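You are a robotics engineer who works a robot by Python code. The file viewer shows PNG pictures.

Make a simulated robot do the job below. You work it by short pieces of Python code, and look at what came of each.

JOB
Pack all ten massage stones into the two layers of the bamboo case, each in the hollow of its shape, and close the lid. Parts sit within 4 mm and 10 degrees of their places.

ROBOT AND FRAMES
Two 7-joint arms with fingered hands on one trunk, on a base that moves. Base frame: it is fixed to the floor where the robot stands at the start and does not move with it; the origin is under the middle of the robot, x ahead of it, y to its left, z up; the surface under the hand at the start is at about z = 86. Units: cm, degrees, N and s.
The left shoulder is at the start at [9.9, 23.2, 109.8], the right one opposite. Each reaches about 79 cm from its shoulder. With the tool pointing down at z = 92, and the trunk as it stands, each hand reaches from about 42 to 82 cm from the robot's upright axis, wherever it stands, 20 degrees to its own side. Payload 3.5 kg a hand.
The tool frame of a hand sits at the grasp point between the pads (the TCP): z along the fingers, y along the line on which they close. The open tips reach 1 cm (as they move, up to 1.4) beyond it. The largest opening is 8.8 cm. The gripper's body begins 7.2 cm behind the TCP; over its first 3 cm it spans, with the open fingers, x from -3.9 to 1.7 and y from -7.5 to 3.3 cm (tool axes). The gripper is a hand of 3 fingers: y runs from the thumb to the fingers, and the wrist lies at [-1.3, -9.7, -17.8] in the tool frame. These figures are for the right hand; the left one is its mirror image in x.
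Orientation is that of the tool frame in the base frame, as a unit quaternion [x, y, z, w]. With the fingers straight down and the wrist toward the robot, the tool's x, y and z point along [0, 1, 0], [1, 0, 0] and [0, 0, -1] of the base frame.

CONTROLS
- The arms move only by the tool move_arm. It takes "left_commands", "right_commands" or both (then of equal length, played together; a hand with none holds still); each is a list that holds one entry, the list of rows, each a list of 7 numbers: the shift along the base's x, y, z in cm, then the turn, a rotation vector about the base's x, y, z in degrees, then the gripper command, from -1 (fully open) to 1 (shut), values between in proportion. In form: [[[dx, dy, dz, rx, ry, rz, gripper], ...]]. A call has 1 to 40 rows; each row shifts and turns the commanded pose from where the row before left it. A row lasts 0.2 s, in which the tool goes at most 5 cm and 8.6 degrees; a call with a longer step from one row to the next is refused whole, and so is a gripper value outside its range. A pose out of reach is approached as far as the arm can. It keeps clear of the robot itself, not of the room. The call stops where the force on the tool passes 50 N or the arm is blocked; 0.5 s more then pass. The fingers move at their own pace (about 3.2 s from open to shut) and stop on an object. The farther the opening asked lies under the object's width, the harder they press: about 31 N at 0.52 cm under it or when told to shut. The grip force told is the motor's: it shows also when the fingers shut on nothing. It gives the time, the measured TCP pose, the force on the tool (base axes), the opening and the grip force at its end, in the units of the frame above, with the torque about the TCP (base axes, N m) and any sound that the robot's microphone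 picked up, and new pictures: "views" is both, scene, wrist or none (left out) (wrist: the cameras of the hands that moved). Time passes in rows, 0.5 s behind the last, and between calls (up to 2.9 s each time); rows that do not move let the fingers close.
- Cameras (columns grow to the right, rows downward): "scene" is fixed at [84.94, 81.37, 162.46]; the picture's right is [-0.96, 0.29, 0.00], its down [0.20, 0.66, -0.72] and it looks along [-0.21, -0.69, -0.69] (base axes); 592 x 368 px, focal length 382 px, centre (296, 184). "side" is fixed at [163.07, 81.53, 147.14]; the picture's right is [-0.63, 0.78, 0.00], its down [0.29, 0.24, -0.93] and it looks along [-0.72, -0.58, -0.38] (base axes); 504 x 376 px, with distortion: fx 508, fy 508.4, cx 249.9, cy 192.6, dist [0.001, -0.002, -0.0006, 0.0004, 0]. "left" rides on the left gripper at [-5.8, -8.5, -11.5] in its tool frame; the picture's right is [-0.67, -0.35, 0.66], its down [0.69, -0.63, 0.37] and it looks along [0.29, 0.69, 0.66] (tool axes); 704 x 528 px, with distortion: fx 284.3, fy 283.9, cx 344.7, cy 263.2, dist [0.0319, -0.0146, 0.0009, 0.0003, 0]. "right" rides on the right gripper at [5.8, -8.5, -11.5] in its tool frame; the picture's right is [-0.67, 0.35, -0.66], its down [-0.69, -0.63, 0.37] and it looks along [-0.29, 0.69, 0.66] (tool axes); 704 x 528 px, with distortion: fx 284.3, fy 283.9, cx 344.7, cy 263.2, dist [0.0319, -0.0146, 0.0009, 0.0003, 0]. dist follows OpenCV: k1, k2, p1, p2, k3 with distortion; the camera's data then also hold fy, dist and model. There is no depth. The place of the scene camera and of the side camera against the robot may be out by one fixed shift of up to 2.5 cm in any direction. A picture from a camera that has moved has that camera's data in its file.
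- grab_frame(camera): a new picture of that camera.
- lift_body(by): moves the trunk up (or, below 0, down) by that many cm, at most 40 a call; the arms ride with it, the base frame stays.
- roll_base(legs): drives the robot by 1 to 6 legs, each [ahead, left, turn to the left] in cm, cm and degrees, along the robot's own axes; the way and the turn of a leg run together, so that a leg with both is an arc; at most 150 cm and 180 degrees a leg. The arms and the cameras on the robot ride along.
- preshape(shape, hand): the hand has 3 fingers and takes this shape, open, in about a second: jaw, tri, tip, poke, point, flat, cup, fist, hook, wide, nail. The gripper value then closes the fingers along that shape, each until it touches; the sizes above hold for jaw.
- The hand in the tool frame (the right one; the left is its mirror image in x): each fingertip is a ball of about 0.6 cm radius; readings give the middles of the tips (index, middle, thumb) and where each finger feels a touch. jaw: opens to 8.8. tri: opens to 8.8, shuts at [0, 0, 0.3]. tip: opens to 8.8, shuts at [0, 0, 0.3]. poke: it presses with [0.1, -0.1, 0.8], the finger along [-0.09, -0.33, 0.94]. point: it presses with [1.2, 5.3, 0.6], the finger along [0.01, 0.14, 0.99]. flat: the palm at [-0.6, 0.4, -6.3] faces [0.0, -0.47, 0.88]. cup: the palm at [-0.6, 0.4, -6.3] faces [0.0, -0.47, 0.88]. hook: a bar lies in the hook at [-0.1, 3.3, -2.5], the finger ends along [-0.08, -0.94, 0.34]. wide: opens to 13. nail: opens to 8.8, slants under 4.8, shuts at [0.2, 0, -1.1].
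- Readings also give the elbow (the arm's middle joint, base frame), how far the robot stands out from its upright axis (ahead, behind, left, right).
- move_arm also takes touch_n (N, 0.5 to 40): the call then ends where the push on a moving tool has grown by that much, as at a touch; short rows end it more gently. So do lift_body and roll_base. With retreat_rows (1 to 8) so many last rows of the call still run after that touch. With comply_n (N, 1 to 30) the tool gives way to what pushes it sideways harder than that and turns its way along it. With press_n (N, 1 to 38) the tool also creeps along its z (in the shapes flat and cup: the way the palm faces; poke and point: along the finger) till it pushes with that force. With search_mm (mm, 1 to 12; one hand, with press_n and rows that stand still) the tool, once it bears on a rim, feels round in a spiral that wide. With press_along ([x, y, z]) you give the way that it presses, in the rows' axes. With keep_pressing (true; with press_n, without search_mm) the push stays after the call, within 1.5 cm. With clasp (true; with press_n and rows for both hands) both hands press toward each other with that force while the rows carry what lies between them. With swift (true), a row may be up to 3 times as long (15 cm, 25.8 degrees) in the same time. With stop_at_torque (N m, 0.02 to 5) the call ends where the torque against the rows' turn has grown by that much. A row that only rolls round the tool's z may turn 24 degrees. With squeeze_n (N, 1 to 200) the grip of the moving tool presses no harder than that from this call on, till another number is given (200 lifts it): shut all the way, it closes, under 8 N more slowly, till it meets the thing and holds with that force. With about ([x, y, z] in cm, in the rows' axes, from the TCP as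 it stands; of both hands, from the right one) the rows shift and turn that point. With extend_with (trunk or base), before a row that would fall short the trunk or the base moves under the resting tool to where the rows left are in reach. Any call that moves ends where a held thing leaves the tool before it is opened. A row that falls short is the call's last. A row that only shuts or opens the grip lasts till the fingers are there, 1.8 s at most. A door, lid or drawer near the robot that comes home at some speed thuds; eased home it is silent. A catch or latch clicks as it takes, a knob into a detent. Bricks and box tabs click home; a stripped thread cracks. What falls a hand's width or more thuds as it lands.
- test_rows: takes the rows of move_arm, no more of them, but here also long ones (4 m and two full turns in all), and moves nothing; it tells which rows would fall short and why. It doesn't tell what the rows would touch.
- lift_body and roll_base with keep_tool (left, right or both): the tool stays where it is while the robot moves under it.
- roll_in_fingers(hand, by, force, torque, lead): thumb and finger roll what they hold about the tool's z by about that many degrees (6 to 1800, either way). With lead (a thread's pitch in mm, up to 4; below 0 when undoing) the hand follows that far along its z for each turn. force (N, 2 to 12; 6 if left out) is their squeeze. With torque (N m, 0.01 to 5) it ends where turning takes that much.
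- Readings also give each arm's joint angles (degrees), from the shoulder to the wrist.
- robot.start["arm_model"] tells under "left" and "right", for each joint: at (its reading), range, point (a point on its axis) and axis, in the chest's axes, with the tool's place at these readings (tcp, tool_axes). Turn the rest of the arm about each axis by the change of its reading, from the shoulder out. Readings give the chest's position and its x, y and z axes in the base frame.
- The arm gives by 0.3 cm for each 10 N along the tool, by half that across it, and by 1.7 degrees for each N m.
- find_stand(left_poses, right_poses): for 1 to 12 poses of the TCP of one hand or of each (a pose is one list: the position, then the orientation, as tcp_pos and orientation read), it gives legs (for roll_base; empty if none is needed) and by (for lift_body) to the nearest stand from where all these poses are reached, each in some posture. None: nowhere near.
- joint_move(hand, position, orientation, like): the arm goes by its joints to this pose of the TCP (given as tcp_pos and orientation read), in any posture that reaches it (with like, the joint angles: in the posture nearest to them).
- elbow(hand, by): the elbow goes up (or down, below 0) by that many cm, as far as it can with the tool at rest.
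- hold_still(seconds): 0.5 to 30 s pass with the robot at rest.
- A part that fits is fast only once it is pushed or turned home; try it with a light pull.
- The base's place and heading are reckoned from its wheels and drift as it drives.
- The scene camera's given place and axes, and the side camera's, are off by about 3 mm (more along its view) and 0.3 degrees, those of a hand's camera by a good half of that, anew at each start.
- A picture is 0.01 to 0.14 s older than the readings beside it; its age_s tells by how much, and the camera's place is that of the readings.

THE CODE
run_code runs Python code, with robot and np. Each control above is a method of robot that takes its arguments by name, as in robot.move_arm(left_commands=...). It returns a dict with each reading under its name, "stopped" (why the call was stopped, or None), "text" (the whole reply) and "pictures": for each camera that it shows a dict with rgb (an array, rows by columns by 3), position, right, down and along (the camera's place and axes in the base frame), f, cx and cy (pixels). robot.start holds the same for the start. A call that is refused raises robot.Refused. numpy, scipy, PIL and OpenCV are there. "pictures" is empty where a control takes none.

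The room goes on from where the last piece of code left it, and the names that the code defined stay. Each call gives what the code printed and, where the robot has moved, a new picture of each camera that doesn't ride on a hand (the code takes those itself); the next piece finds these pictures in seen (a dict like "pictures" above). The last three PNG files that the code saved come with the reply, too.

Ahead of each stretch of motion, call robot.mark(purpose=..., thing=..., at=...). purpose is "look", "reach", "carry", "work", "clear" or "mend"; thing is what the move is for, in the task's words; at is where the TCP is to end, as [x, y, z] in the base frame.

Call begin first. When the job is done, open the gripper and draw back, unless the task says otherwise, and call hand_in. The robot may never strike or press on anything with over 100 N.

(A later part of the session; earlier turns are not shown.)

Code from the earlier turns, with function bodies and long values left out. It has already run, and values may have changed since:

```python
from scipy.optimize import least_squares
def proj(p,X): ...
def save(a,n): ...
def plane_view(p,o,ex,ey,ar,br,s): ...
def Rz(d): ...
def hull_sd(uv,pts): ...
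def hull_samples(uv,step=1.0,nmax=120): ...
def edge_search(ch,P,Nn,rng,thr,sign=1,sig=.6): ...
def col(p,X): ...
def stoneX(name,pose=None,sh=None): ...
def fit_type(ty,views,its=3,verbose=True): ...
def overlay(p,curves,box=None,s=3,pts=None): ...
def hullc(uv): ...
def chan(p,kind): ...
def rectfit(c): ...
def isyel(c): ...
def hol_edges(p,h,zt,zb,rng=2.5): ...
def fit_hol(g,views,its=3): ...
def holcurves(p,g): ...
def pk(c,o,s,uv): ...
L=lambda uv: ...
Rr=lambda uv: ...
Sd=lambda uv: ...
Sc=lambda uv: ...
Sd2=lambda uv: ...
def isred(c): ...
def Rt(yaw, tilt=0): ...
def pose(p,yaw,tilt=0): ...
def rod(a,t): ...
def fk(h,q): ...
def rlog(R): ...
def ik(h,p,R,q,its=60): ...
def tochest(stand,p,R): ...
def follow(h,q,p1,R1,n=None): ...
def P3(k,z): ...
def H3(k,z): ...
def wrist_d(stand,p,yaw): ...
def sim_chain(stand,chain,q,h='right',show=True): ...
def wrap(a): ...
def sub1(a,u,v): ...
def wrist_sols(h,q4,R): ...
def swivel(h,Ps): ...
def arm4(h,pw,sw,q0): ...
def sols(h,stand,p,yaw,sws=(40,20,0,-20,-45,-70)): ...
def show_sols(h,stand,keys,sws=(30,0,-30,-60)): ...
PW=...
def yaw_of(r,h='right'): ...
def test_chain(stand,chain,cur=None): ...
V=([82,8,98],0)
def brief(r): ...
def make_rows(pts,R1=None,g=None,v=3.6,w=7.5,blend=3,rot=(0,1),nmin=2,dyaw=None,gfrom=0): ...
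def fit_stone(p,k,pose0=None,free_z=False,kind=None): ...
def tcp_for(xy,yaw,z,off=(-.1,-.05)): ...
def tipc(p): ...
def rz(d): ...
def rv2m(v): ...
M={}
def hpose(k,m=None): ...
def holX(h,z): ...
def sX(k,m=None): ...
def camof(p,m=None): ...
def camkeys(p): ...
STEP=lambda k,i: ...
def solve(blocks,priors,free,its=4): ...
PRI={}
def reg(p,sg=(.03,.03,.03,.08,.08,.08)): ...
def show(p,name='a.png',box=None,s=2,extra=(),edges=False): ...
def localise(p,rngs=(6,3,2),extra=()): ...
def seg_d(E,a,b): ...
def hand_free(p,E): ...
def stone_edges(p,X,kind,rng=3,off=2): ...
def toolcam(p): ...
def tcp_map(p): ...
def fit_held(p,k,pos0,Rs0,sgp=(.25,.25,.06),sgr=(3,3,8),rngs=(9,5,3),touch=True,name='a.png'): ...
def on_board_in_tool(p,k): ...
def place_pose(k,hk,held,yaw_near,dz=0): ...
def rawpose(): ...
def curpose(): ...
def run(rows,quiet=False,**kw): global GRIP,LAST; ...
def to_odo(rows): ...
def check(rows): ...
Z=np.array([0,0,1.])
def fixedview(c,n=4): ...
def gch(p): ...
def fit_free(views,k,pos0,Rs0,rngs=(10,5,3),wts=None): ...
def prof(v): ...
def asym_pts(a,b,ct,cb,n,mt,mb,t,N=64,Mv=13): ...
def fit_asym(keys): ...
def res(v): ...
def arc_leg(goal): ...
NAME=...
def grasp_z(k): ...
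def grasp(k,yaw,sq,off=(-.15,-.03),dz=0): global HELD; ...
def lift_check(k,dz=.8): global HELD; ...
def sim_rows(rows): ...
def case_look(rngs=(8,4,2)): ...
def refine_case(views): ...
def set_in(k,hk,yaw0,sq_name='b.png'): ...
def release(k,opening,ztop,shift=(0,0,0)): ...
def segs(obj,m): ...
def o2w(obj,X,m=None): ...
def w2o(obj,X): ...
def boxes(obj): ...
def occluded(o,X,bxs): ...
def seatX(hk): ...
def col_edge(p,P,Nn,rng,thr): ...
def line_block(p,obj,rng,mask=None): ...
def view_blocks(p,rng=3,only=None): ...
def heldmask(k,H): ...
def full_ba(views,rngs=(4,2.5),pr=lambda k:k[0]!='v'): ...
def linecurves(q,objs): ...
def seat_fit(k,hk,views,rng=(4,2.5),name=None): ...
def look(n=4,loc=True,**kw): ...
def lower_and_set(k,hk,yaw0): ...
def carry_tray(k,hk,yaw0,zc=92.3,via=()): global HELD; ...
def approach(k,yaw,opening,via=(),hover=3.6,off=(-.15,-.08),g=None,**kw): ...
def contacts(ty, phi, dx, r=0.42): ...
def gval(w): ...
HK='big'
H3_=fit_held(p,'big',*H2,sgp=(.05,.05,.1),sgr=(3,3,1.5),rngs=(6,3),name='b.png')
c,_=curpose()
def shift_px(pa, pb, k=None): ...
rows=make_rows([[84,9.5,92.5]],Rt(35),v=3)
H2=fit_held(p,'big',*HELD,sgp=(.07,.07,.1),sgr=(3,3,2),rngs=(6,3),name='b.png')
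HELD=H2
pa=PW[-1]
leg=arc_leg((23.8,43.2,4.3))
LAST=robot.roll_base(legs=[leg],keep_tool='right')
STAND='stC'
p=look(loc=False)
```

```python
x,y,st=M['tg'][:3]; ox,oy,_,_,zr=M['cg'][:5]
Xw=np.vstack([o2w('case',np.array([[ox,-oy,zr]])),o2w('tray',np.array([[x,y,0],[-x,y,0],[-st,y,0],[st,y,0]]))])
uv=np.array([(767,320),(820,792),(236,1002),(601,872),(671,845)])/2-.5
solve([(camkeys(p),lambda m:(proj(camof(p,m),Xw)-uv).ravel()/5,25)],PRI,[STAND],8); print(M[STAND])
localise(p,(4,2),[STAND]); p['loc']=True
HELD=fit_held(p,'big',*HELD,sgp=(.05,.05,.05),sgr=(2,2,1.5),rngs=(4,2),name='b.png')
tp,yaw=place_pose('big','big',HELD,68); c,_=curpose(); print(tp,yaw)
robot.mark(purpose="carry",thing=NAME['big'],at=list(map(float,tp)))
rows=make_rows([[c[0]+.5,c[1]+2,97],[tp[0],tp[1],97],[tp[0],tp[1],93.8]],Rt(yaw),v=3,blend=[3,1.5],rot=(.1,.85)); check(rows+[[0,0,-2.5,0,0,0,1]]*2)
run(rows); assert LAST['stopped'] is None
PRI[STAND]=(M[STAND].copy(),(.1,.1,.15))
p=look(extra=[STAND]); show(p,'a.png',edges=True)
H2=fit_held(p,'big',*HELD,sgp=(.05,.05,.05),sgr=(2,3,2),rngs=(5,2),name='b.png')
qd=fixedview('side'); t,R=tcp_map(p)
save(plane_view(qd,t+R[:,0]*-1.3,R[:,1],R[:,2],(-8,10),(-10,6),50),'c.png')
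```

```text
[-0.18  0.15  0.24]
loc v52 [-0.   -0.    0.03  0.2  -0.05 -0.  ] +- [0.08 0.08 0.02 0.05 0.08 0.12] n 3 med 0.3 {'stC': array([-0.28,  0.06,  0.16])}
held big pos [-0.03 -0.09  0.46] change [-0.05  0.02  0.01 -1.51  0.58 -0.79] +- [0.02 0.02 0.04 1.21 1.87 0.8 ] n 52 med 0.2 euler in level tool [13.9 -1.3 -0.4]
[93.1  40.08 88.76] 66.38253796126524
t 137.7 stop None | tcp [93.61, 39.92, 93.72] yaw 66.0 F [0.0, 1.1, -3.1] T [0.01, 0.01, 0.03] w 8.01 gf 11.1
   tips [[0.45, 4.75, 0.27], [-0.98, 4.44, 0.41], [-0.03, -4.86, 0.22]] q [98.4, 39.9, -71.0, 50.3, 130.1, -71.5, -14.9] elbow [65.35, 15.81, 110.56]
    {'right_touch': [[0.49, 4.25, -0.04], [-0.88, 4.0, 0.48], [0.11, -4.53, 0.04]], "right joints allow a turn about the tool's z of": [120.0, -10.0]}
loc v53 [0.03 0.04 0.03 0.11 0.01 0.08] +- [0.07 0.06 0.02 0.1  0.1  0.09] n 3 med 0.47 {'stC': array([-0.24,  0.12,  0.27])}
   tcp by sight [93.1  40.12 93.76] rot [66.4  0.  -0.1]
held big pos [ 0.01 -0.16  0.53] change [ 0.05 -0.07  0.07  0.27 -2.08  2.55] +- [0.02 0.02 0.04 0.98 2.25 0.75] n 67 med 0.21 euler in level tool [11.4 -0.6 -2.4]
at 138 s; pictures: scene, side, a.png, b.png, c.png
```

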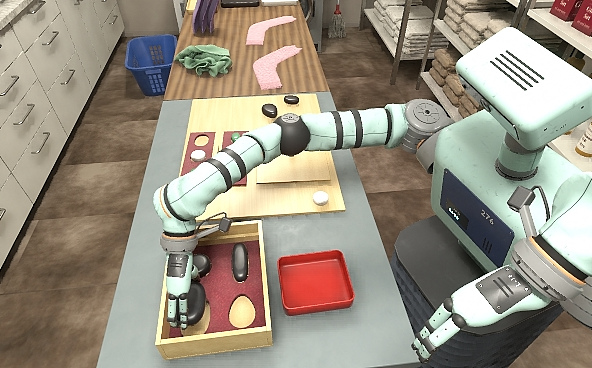

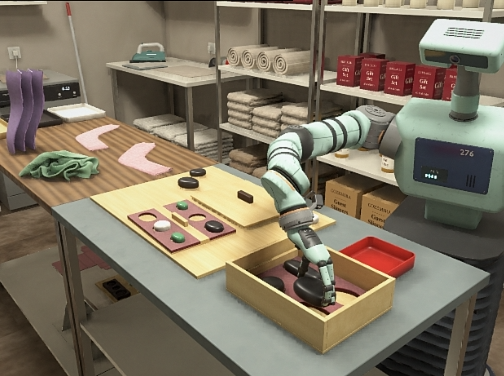

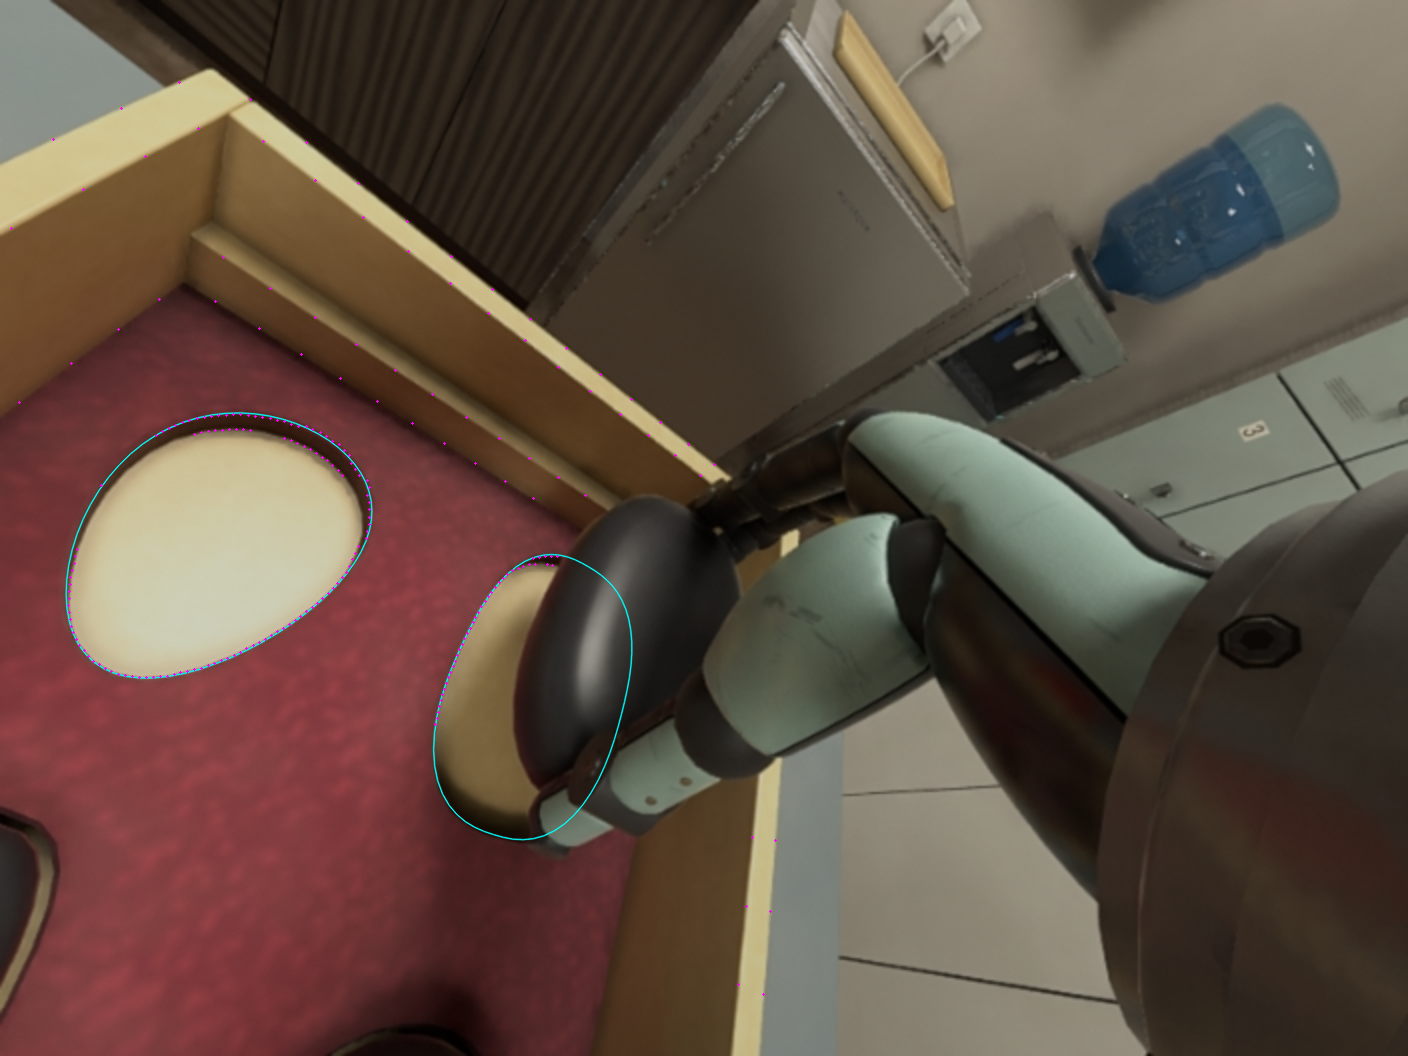

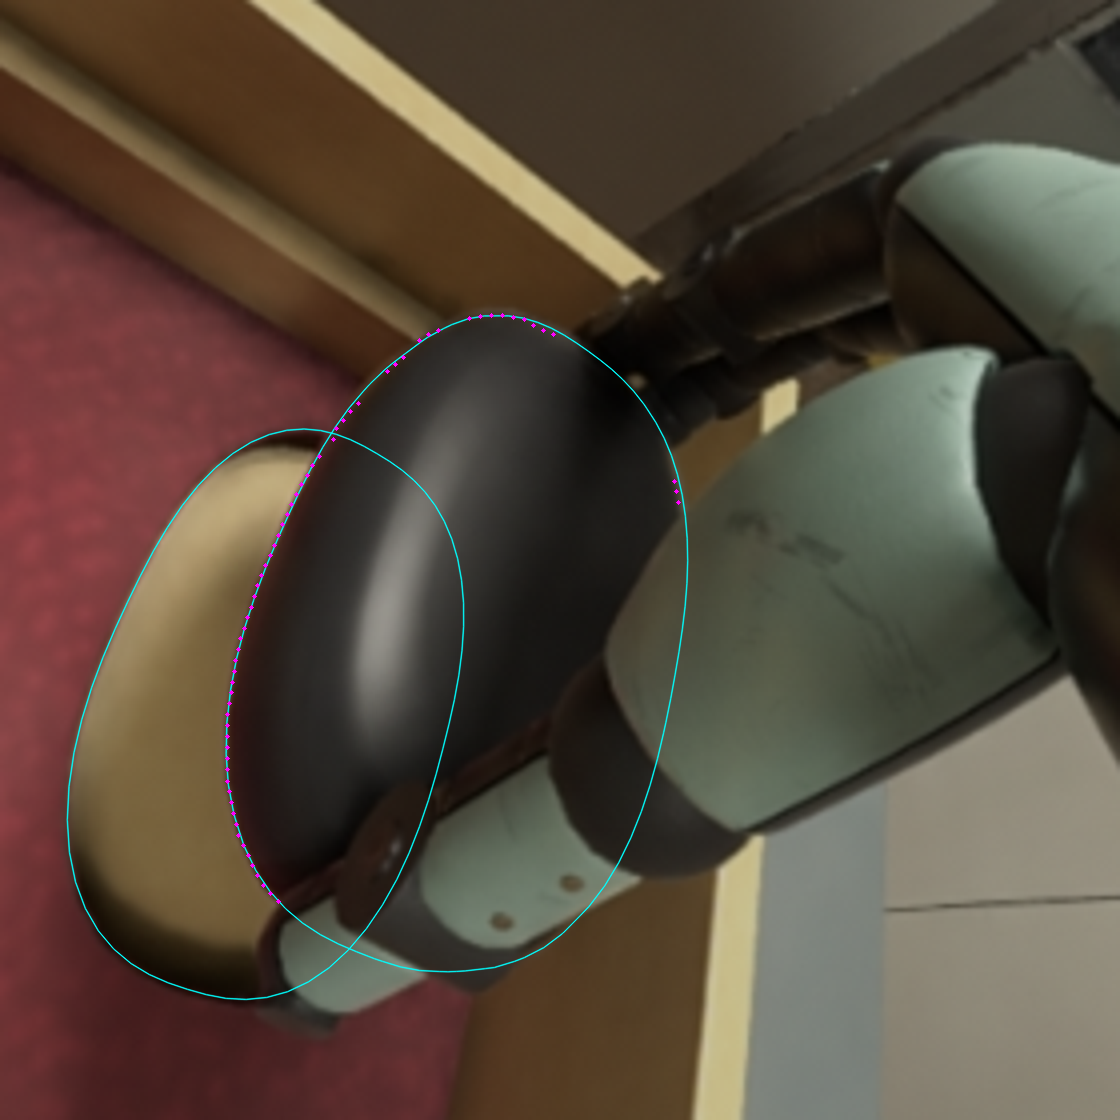

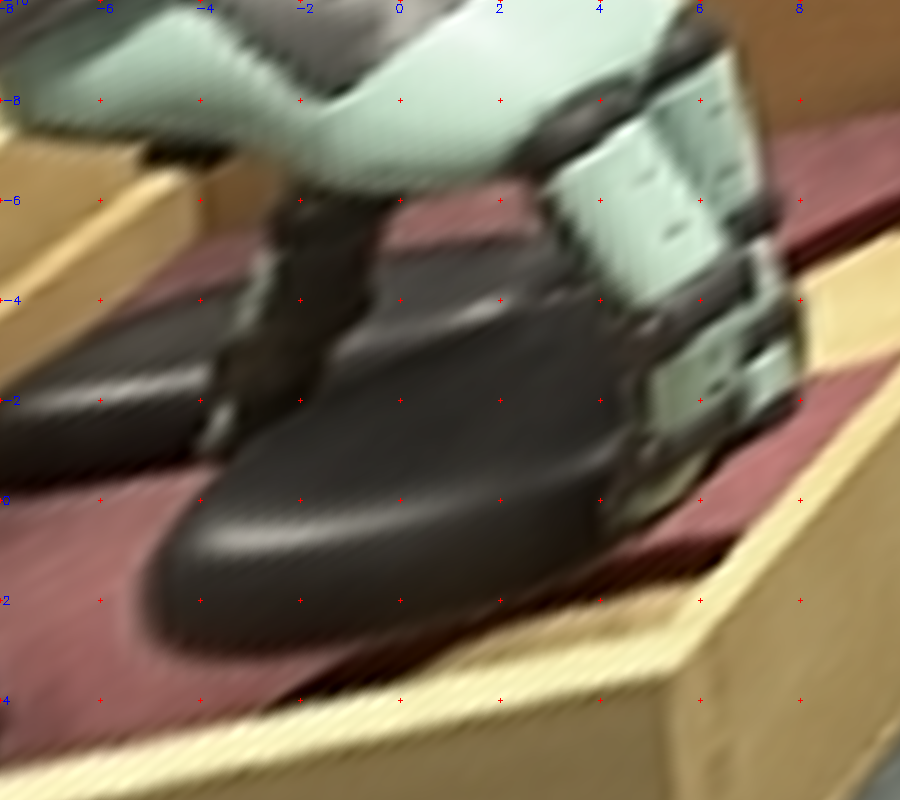

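```python
HELD=H2
tp,yaw=place_pose('big','big',HELD,68)
rows=make_rows([tp+Z*1.3-Rt(yaw)[:,1]*.05],Rt(yaw),v=2); check(rows); run(rows); assert LAST['stopped'] is None
p=look(); print('err',tcp_map(p)[0]-tp)
HELD=fit_held(p,'big',*HELD,sgp=(.04,.04,.04),sgr=(1.5,2,1),rngs=(4,2),name='a.png')
assert np.abs(LAST['right_force'][:2]).max()<2.5
d=set_in('big','big',68)
```

```text
t 139.1 stop None | tcp [93.73, 39.91, 90.09] yaw 68.4 F [-0.8, -0.3, -3.0] T [0.02, 0.0, -0.01] w 8.02 gf 11.0
   tips [[0.45, 4.75, 0.27], [-0.98, 4.44, 0.41], [-0.03, -4.86, 0.22]] q [94.7, 37.3, -69.2, 47.0, 129.9, -71.0, -21.0] elbow [65.37, 16.54, 108.73]
    {'right_touch': [[0.56, 4.15, -0.01], [-0.74, 4.13, 0.41], [-0.01, -4.42, 0.1]], "right joints allow a turn about the tool's z of": [130.0, -10.0]}
loc v54 [-0.05 -0.04 -0.03  0.07  0.07 -0.02] +- [0.01 0.02 0.01 0.09 0.09 0.1 ] n 2 med 0.5 {}
   tcp by sight [93.18 40.09 90.16] rot [68.8 -0.   0.3]
err [ 0.02 -0.04  1.32]
held big pos [-0.01 -0.14  0.54] change [-0.02  0.02  0.01  0.17  0.56 -0.25] +- [0.02 0.02 0.03 0.88 1.78 0.58] n 44 med 0.18 euler in level tool [11.6 -0.5 -1.8]
t 141.0 stop stopped in row 7 (right hand): the force on the tool changed by as much as was asked; the commanded pose now lies on the row's line, as far along as the tool got | tcp [93.51, 39.95, 88.87] yaw 68.4 F [0.6, -1.2, -0.9] T [0.04, -0.03, -0.04] w 8.0 gf 11.1
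   tips [[0.45, 4.75, 0.27], [-0.98, 4.44, 0.41], [-0.11, -4.88, 0.19]] q [93.4, 37.1, -69.2, 47.6, 128.4, -69.1, -21.7] elbow [65.24, 16.49, 107.44]
    {'right_touch': [[0.43, 4.16, 0.0], [-0.74, 4.18, 0.59], [-0.03, -4.53, 0.11]], "right joints allow a turn about the tool's z of": [130.0, -10.0], 'stopped in row 7 (right hand)': "the force on the tool changed by as much as was asked; the commanded pose now lies on the row's line, as far along as the tool got"}
loc v55 [-0.12 -0.07 -0.06  0.14  0.11  0.01] +- [0.01 0.02 0.01 0.09 0.09 0.1 ] n 2 med 0.62 {}
   tcp by sight [93.13 40.17 88.89] rot [68.8  0.  -0.3]
stone minus seat [-0.    0.06  0.04] tcp over felt 0.95
at 141 s; pictures: scene, side, a.png, b.png
```

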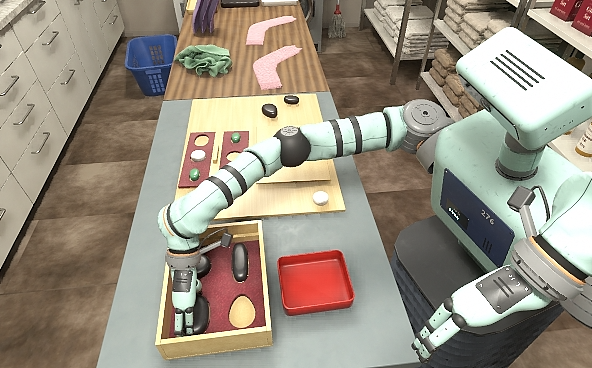

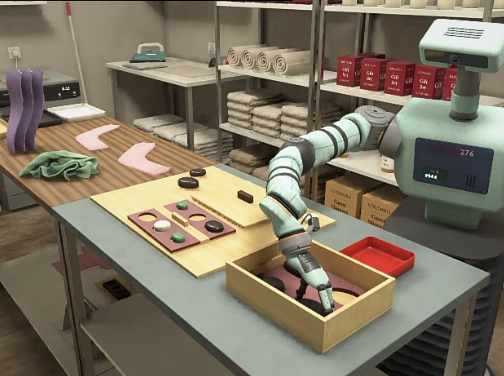

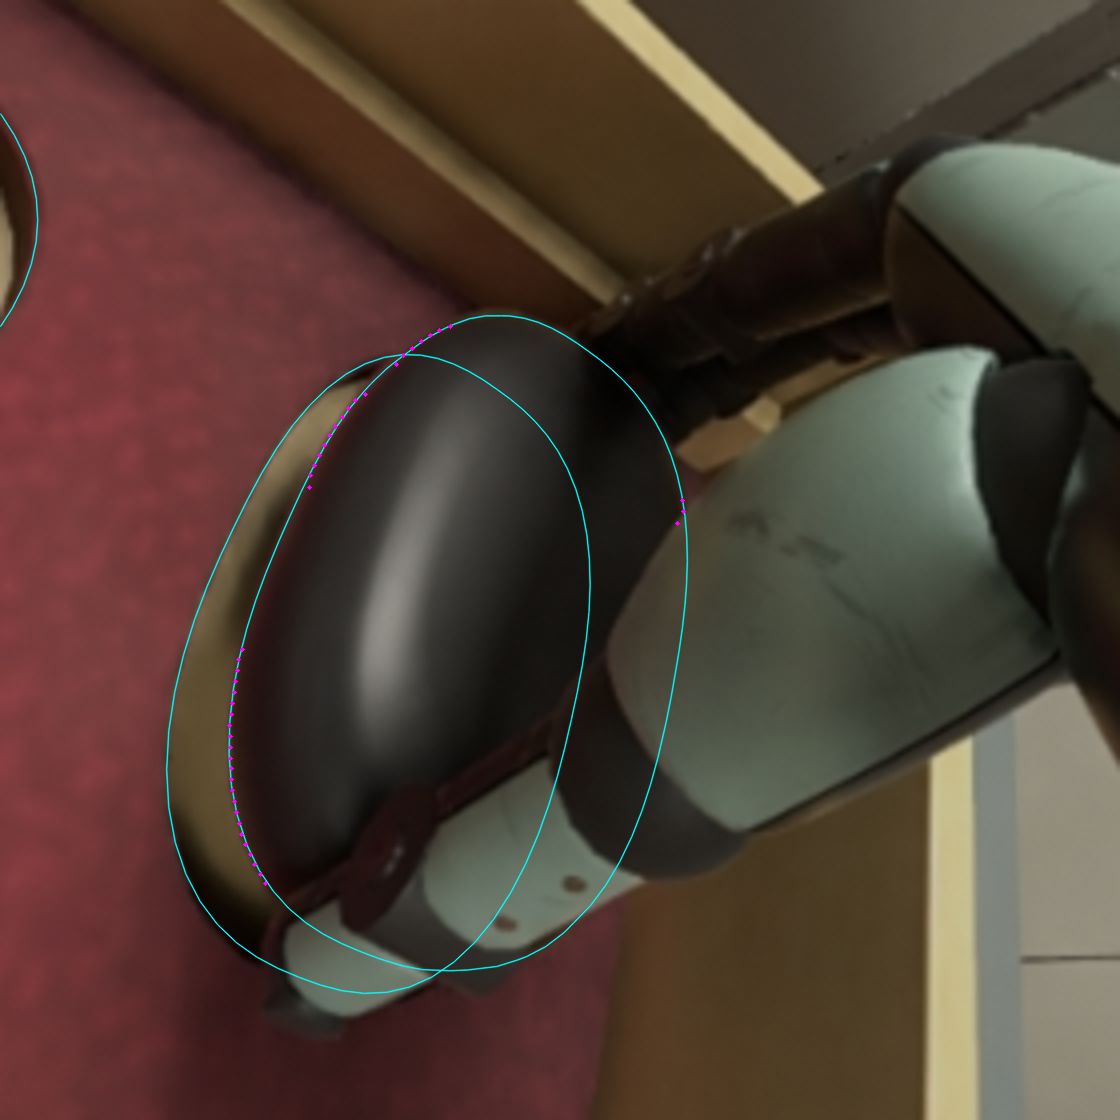

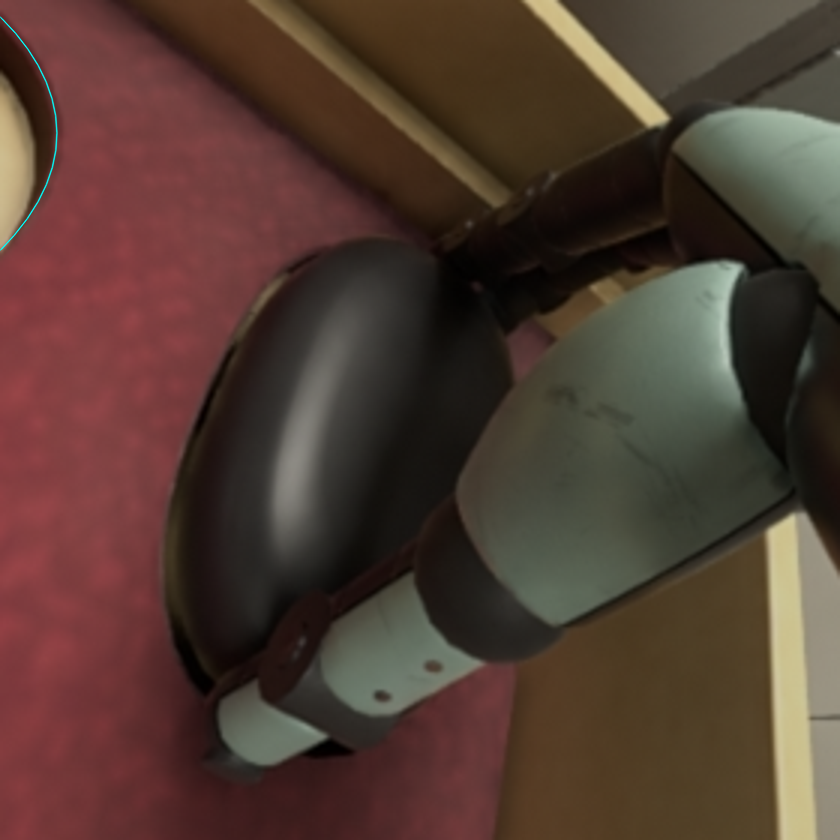

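```python
c,R=curpose(); g=gval(8.95); b=-R[:,1]*.05; b[2]=0
robot.mark(purpose="clear",thing=NAME['big'],at=[float(c[0]),float(c[1]),95.8])
rows=[[*(b+Z*.03),0,0,0,g],[*(b+Z*.03),0,0,0,g],[0,0,.03,0,0,0,g]]+make_rows([[c[0],c[1],95.8]],None,g,v=2.5)
run(rows); HK=None; p=look(); seat_fit('big','big',[camof(p)],name='c.png'); show(p,'a.png',extra=linecurves(camof(p),['case']))
SN=tuple(LAST['robot x, y, heading'])
for ch in([([66,22,97],80),'w1',([70,5,95],30),'wN','egg',V,'hegg'],[([66,22,97],80),'w1',([70,5,95],30),'wN','ov2','ovF','egg']): test_chain(SN,ch)
for phi in(180,176,184):
    for dx in(-.3,-.15,0): print(phi,dx,contacts('egg',phi,dx))
```

```text
t 143.6 stop None | tcp [93.47, 39.94, 95.94] yaw 68.4 F [0.0, -0.1, 0.7] T [0.01, 0.0, 0.03] w 8.84 gf 0.1
   tips [[0.48, 4.99, 0.18], [-0.84, 4.98, 0.29], [0.03, -5.1, 0.1]] q [99.3, 39.0, -67.2, 47.5, 131.3, -77.3, -16.1] elbow [65.56, 16.88, 110.82]
    {"right joints allow a turn about the tool's z of": [130.0, -10.0]}
loc v56 [-0.05 -0.03  0.04  0.05  0.05 -0.01] +- [0.02 0.02 0.02 0.11 0.1  0.09] n 2 med 0.35 {}
   tcp by sight [93.06 40.01 95.98] rot [68.9  0.1 -0.3]
seat big off (x,y,yaw) [ 0.03  0.05 -0.12] [49] med 0.09
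   {'via': 1, 'w1': 2, 'wN': 6, 'egg': 9, 'hegg': 13} -> every row is in reach
   {'via': 1, 'w1': 2, 'wN': 6, 'ov2': 9, 'ovF': 12, 'egg': 15} -> every row is in reach
180 -0.3 {'w': np.float64(7.1), 'fing': np.float64(3.3), 'thumb': np.float64(-8.2), 'each': [16, -10], 'ys': [3.51, 3.55, -3.57]}
180 -0.15 {'w': np.float64(7.11), 'fing': np.float64(0.1), 'thumb': np.float64(-2.9), 'each': [13, -13], 'ys': [3.54, 3.51, -3.59]}
180 0 {'w': np.float64(7.11), 'fing': np.float64(-2.8), 'thumb': np.float64(1.4), 'each': [10, -16], 'ys': [3.56, 3.48, -3.59]}
176 -0.3 {'w': np.float64(7.1), 'fing': np.float64(5.3), 'thumb': np.float64(-3.1), 'each': [19, -8], 'ys': [3.48, 3.55, -3.58]}
176 -0.15 {'w': np.float64(7.11), 'fing': np.float64(2.3), 'thumb': np.float64(1.6), 'each': [16, -11], 'ys': [3.52, 3.53, -3.59]}
176 0 {'w': np.float64(7.11), 'fing': np.float64(-0.8), 'thumb': np.float64(6.4), 'each': [12, -14], 'ys': [3.55, 3.49, -3.58]}
184 -0.3 {'w': np.float64(7.07), 'fing': np.float64(1.2), 'thumb': np.float64(-13.1), 'each': [14, -12], 'ys': [3.51, 3.53, -3.55]}
184 -0.15 {'w': np.float64(7.09), 'fing': np.float64(-1.7), 'thumb': np.float64(-8.4), 'each': [12, -15], 'ys': [3.54, 3.5, -3.57]}
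184 0 {'w': np.float64(7.09), 'fing': np.float64(-4.5), 'thumb': np.float64(-3.7), 'each': [9, -18], 'ys': [3.56, 3.46, -3.58]}
at 144 s; pictures: scene, side, c.png, a.png
```

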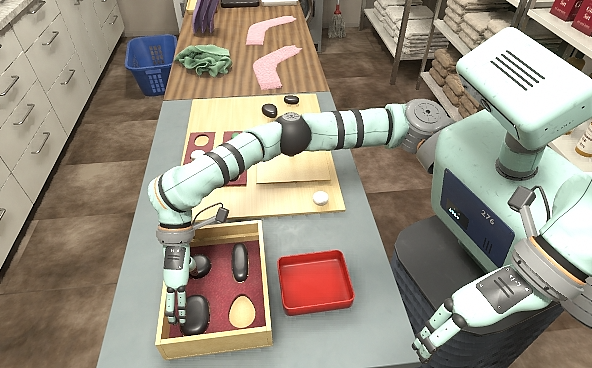

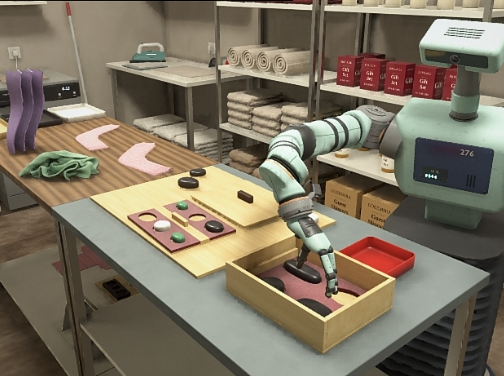

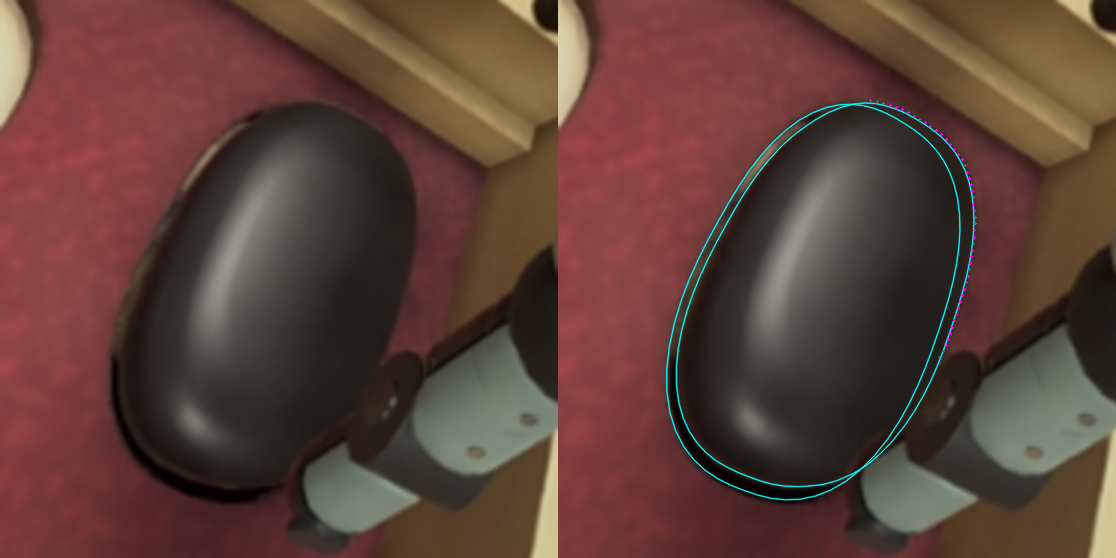

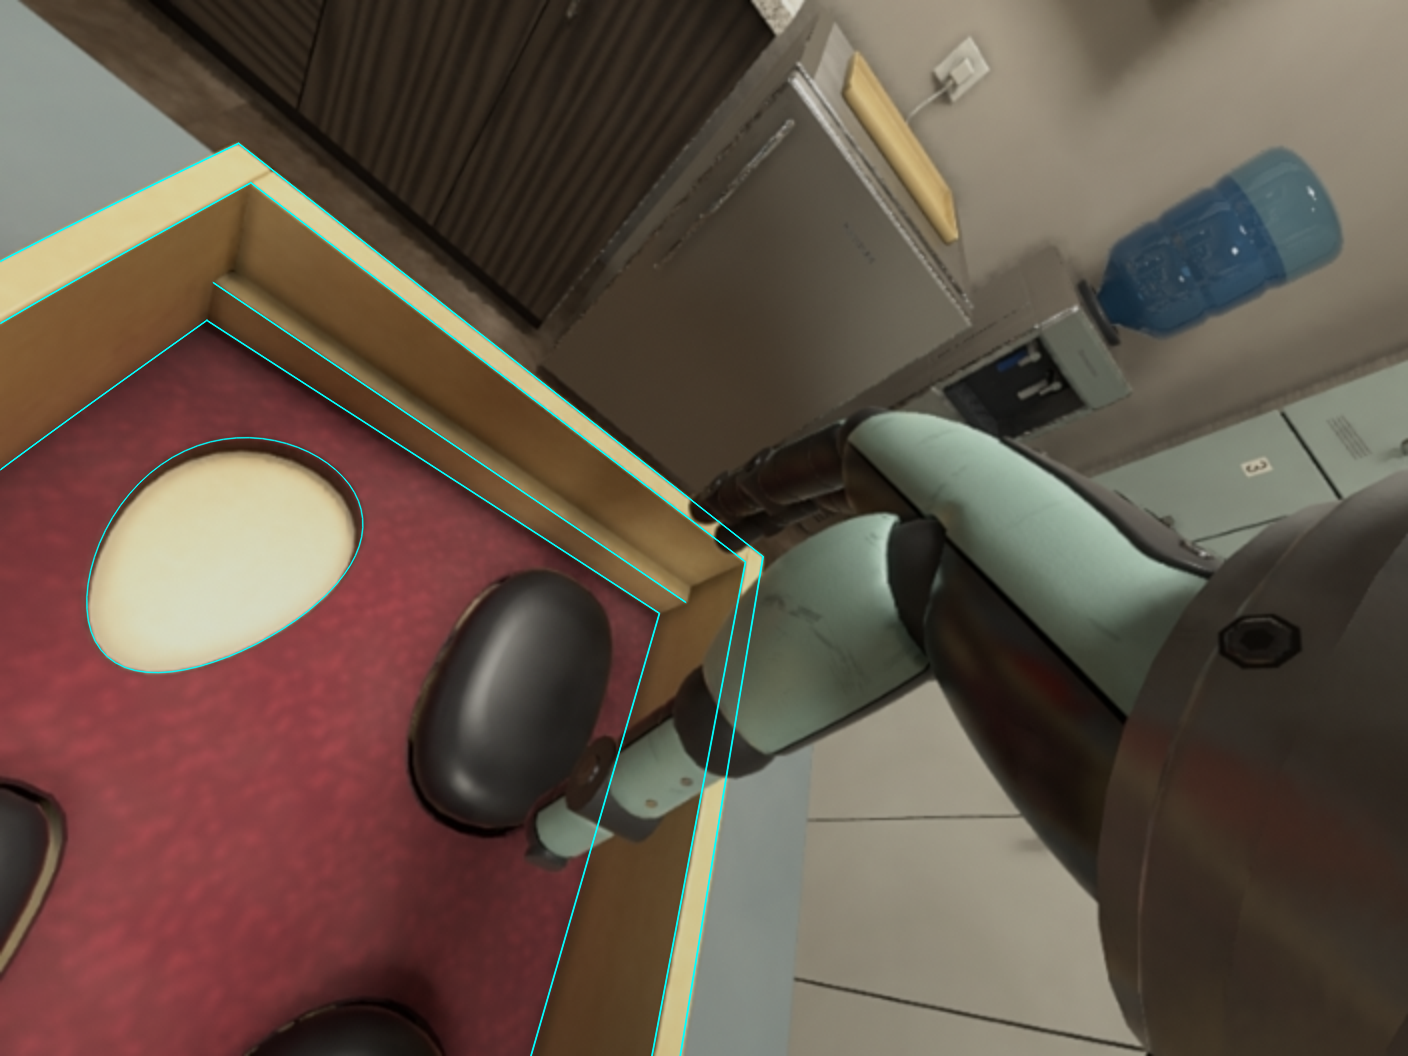

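```python
approach('w1',80,5.8,via=[[61,17.5,96.2]],blend=3)
```

```text
t 147.7 stop None | tcp [57.79, 16.65, 91.93] yaw 79.3 F [0.0, -0.7, -0.7] T [-0.01, 0.02, -0.01] w 5.92 gf 0.0
   tips [[0.55, 3.49, 0.43], [-0.82, 3.54, 0.34], [0.01, -3.5, 0.3]] q [69.5, 125.0, -70.2, 140.1, 151.2, -48.6, -51.4] elbow [34.56, -7.16, 121.48]
    {"right joints allow a turn about the tool's z of": [10.0, -50.0]}
loc v57 [-0.06  0.01  0.04  0.08 -0.04 -0.05] +- [0.03 0.02 0.05 0.1  0.11 0.1 ] n 3 med 0.75 {'s_w1': array([ 57.52,  16.62, -33.67])}
   tcp by sight [57.56 16.76 91.96] rot [79.7 -0.2 -0.1]
at 148 s; pictures: scene, side, c.png
```

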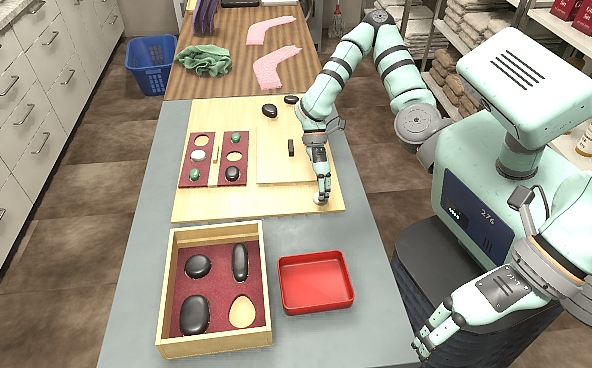

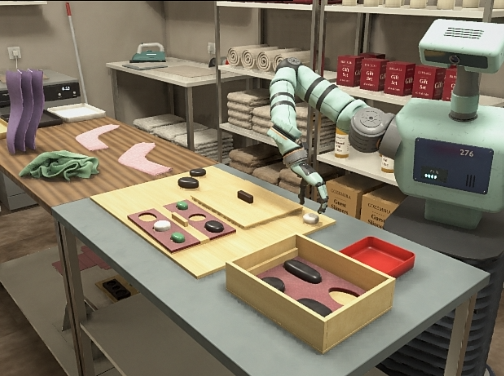

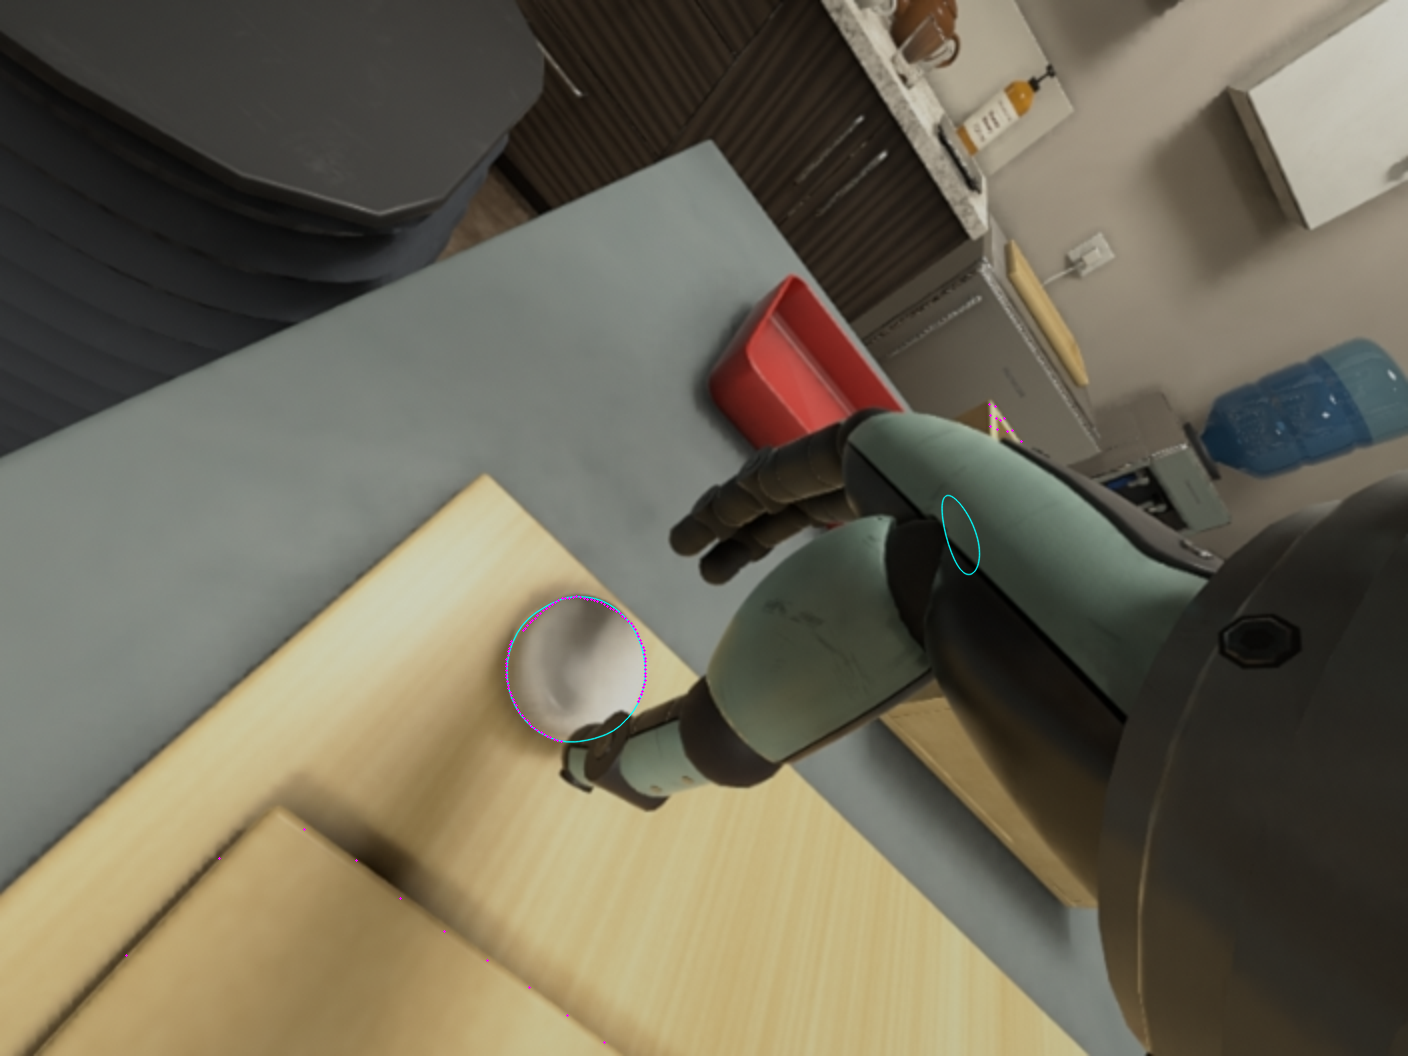

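```python
grasp('w1',79.5,4.5,dz=0); HK='w1'
assert len(LAST['right_touch'])==3 and abs(HELD[0][2]-.18)<.17
carry_tray('w1','wN',20,zc=92.2)
```

```text
t 150.6 stop None | tcp [57.66, 16.82, 88.38] yaw 79.3 F [-0.3, -0.9, -0.7] T [0.01, -0.01, -0.01] w 3.76 gf 2.5
   tips [[0.5, 2.3, 0.29], [-0.85, 2.4, 0.34], [-0.02, -2.7, 0.22]] q [65.5, 121.5, -73.5, 140.3, 143.9, -41.8, -53.6] elbow [36.16, -7.53, 120.38]
    {'right_touch': [[0.4, 1.91, 0.37], [-0.83, 1.87, 0.31], [-0.12, -2.23, 0.21]], "right joints allow a turn about the tool's z of": [10.0, -170.0]}
loc v58 [-0.03  0.03 -0.04 -0.03  0.02  0.01] +- [0.03 0.02 0.06 0.1  0.1  0.1 ] n 2 med 0.5 {}
   tcp by sight [57.52 16.71 88.38] rot [79.7  0.2  0.1]
held w1 pos [-0.14 -0.11  0.14] change [-0.12 -0.03 -0.04 -0.09 -0.03 -0.19] +- [0.02 0.03 0.04 0.97 0.98 5.41] n 46 med 0.32 euler in level tool [-113.1    0.     0.3]
t 154.5 stop None | tcp [76.04, -7.37, 90.14] yaw 19.6 F [0.7, 0.1, -0.8] T [-0.02, -0.01, -0.03] w 3.61 gf 4.7
   tips [[0.49, 2.27, 0.4], [-0.94, 2.27, 0.4], [-0.02, -2.7, 0.22]] q [61.3, 112.4, -71.8, 91.2, 144.5, -41.4, -25.6] elbow [39.92, -8.13, 117.64]
    {'right_touch': [[0.4, 1.88, 0.39], [-0.82, 1.91, 0.42], [-0.07, -2.32, 0.32]], "right joints allow a turn about the tool's z of": [10.0, -20.0]}
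loc v59 [ 0.04  0.01  0.01 -0.   -0.05 -0.01] +- [0.01 0.01 0.02 0.06 0.08 0.06] n 4 med 0.19 {}
   tcp by sight [75.85 -7.25 90.11] rot [19.9  0.1  0.1]
err [-0.21  0.    1.38]
held w1 pos [-0.13 -0.09  0.09] change [ 0.01  0.02 -0.06  2.17  1.53 -0.07] +- [0.02 0.02 0.03 1.27 1.3  1.49] n 43 med 0.49 euler in level tool [-113.1    0.6   -2.3]
at 155 s; pictures: scene, side, a.png, b.png
```

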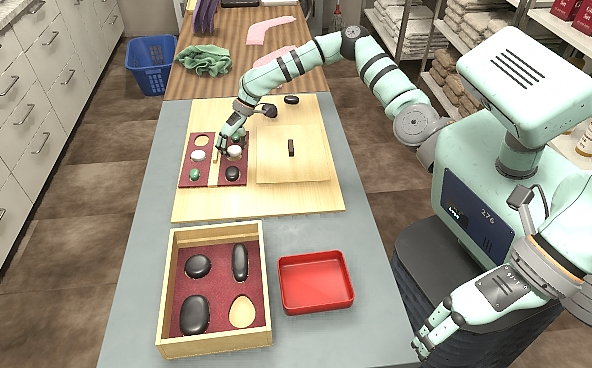

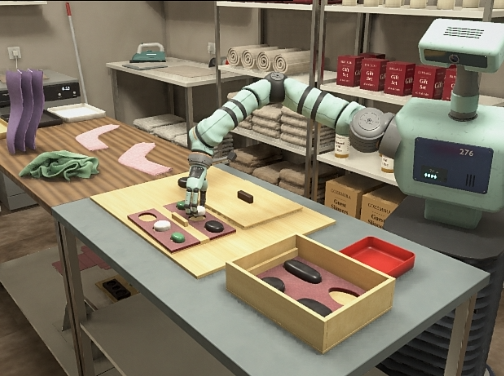

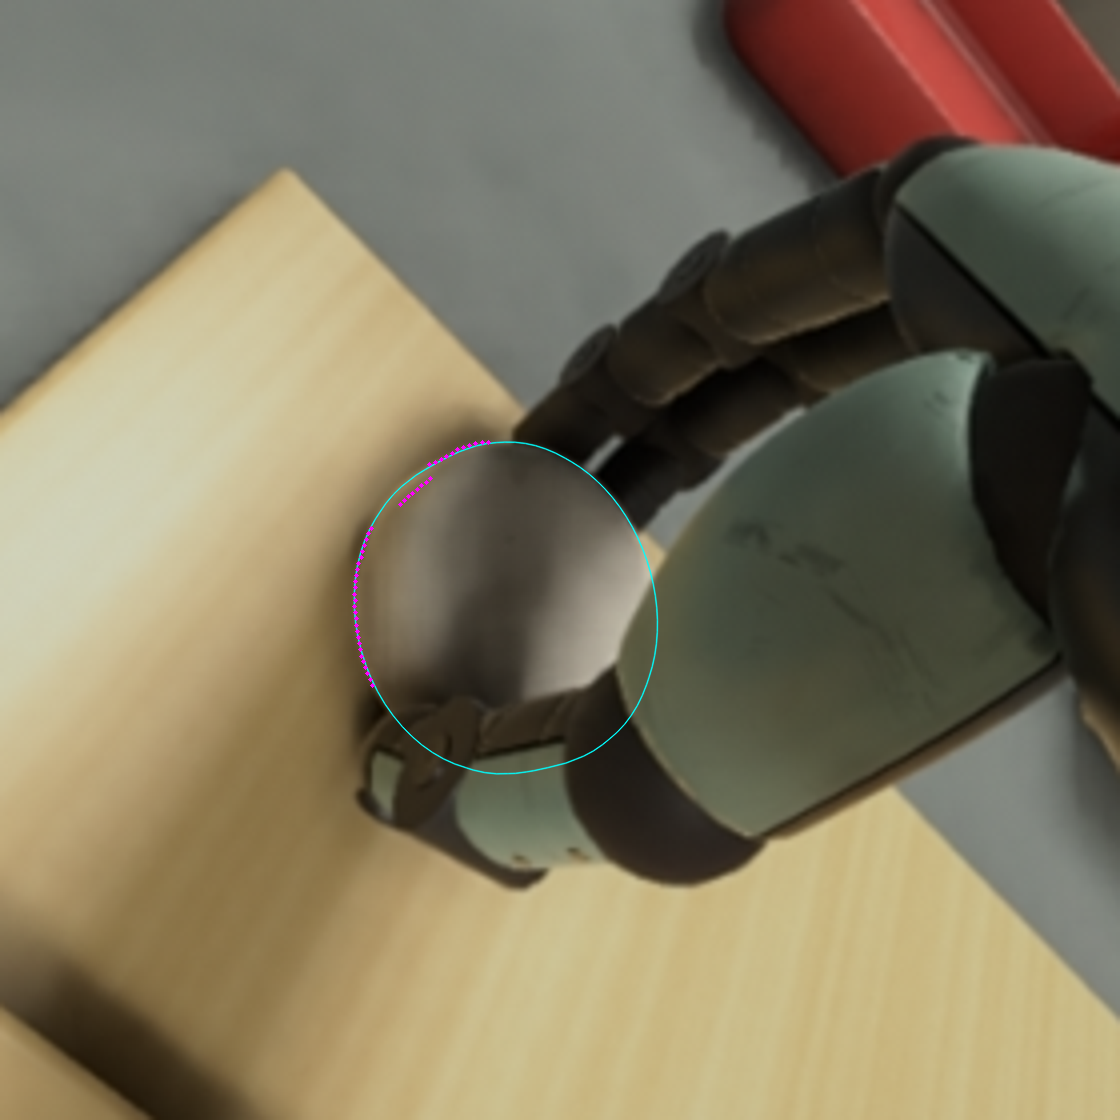

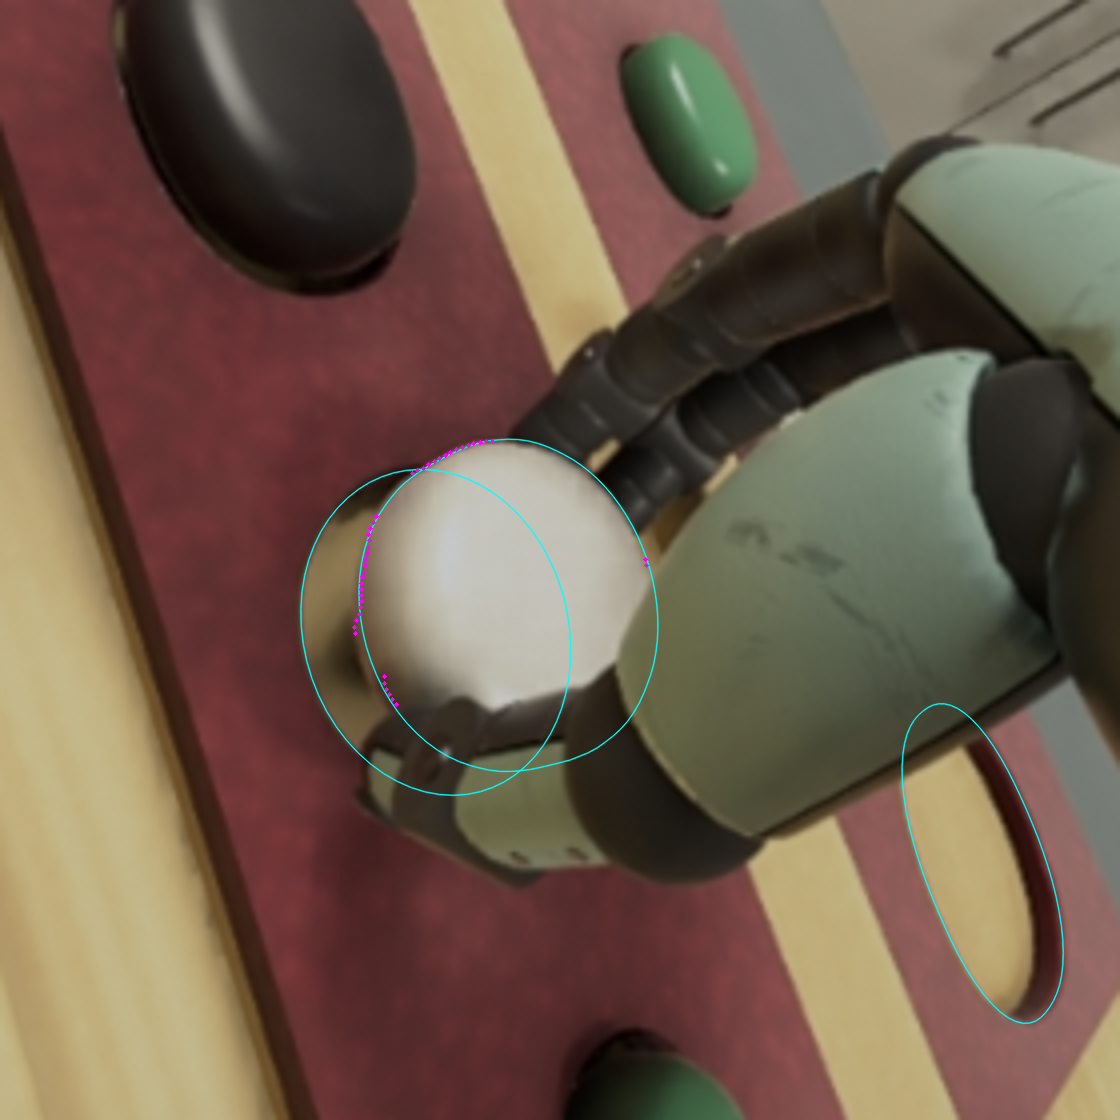

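```python
HELD=(np.array([-.13,-.11,.13]),HELD[1])
d=set_in('w1','wN',20,'a.png')
assert np.abs(d[:2]).max()<.22 and d[2]<.5
HK=None; p=release('w1',5.2,93.5); seat_fit('w1','wN',[camof(p)],name='c.png')
for ch in(['ov2','ovF','egg',V,'hegg'],['egg',V,'hegg','ov2','ovF']): test_chain(SN,ch)
```

```text
t 156.6 stop stopped in row 7 (right hand): the force on the tool changed by as much as was asked; the commanded pose now lies on the row's line, as far along as the tool got | tcp [76.25, -7.4, 89.16] yaw 19.6 F [-0.2, 0.0, -0.6] T [0.01, -0.02, 0.01] w 3.61 gf 4.5
   tips [[0.49, 2.27, 0.4], [-0.88, 2.3, 0.29], [-0.02, -2.7, 0.22]] q [60.6, 111.3, -72.2, 90.7, 144.5, -40.0, -26.8] elbow [40.73, -8.05, 116.88]
    {'right_touch': [[0.51, 1.96, 0.53], [-0.74, 1.84, 0.35], [-0.16, -2.3, 0.28]], "right joints allow a turn about the tool's z of": [10.0, -20.0], 'stopped in row 7 (right hand)': "the force on the tool changed by as much as was asked; the commanded pose now lies on the row's line, as far along as the tool got"}
loc v60 [ 0.05  0.01 -0.07  0.02 -0.03 -0.02] +- [0.01 0.02 0.02 0.08 0.09 0.07] n 3 med 0.24 {}
   tcp by sight [76.08 -7.21 89.1 ] rot [19.9 -0.   0.1]
stone minus seat [0.02 0.04 0.39] tcp over felt 0.87
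t 159.3 stop None | tcp [76.21, -7.43, 93.66] yaw 19.6 F [0.2, 1.1, 0.2] T [-0.03, 0.01, -0.05] w 5.34 gf 0.1
   tips [[0.46, 3.24, 0.46], [-0.92, 3.21, 0.35], [-0.01, -3.23, 0.24]] q [63.0, 114.0, -68.2, 90.4, 144.5, -47.8, -20.9] elbow [39.3, -7.78, 118.49]
    {"right joints allow a turn about the tool's z of": [120.0, -20.0]}
loc v61 [-0.1   0.   -0.1   0.04 -0.   -0.05] +- [0.01 0.03 0.02 0.08 0.09 0.07] n 3 med 0.3 {}
   tcp by sight [76.07 -7.23 93.64] rot [19.9  0.1  0. ]
seat w1 off (x,y,yaw) [ 0.01 -0.06 -0.06] [41] med 0.05
   {'ov2': 1, 'ovF': 4, 'egg': 7, 'via': 10, 'hegg': 11} -> every row is in reach
   {'egg': 1, 'via': 4, 'hegg': 5, 'ov2': 8, 'ovF': 11} -> every row is in reach
at 159 s; pictures: scene, side, a.png, c.png
```

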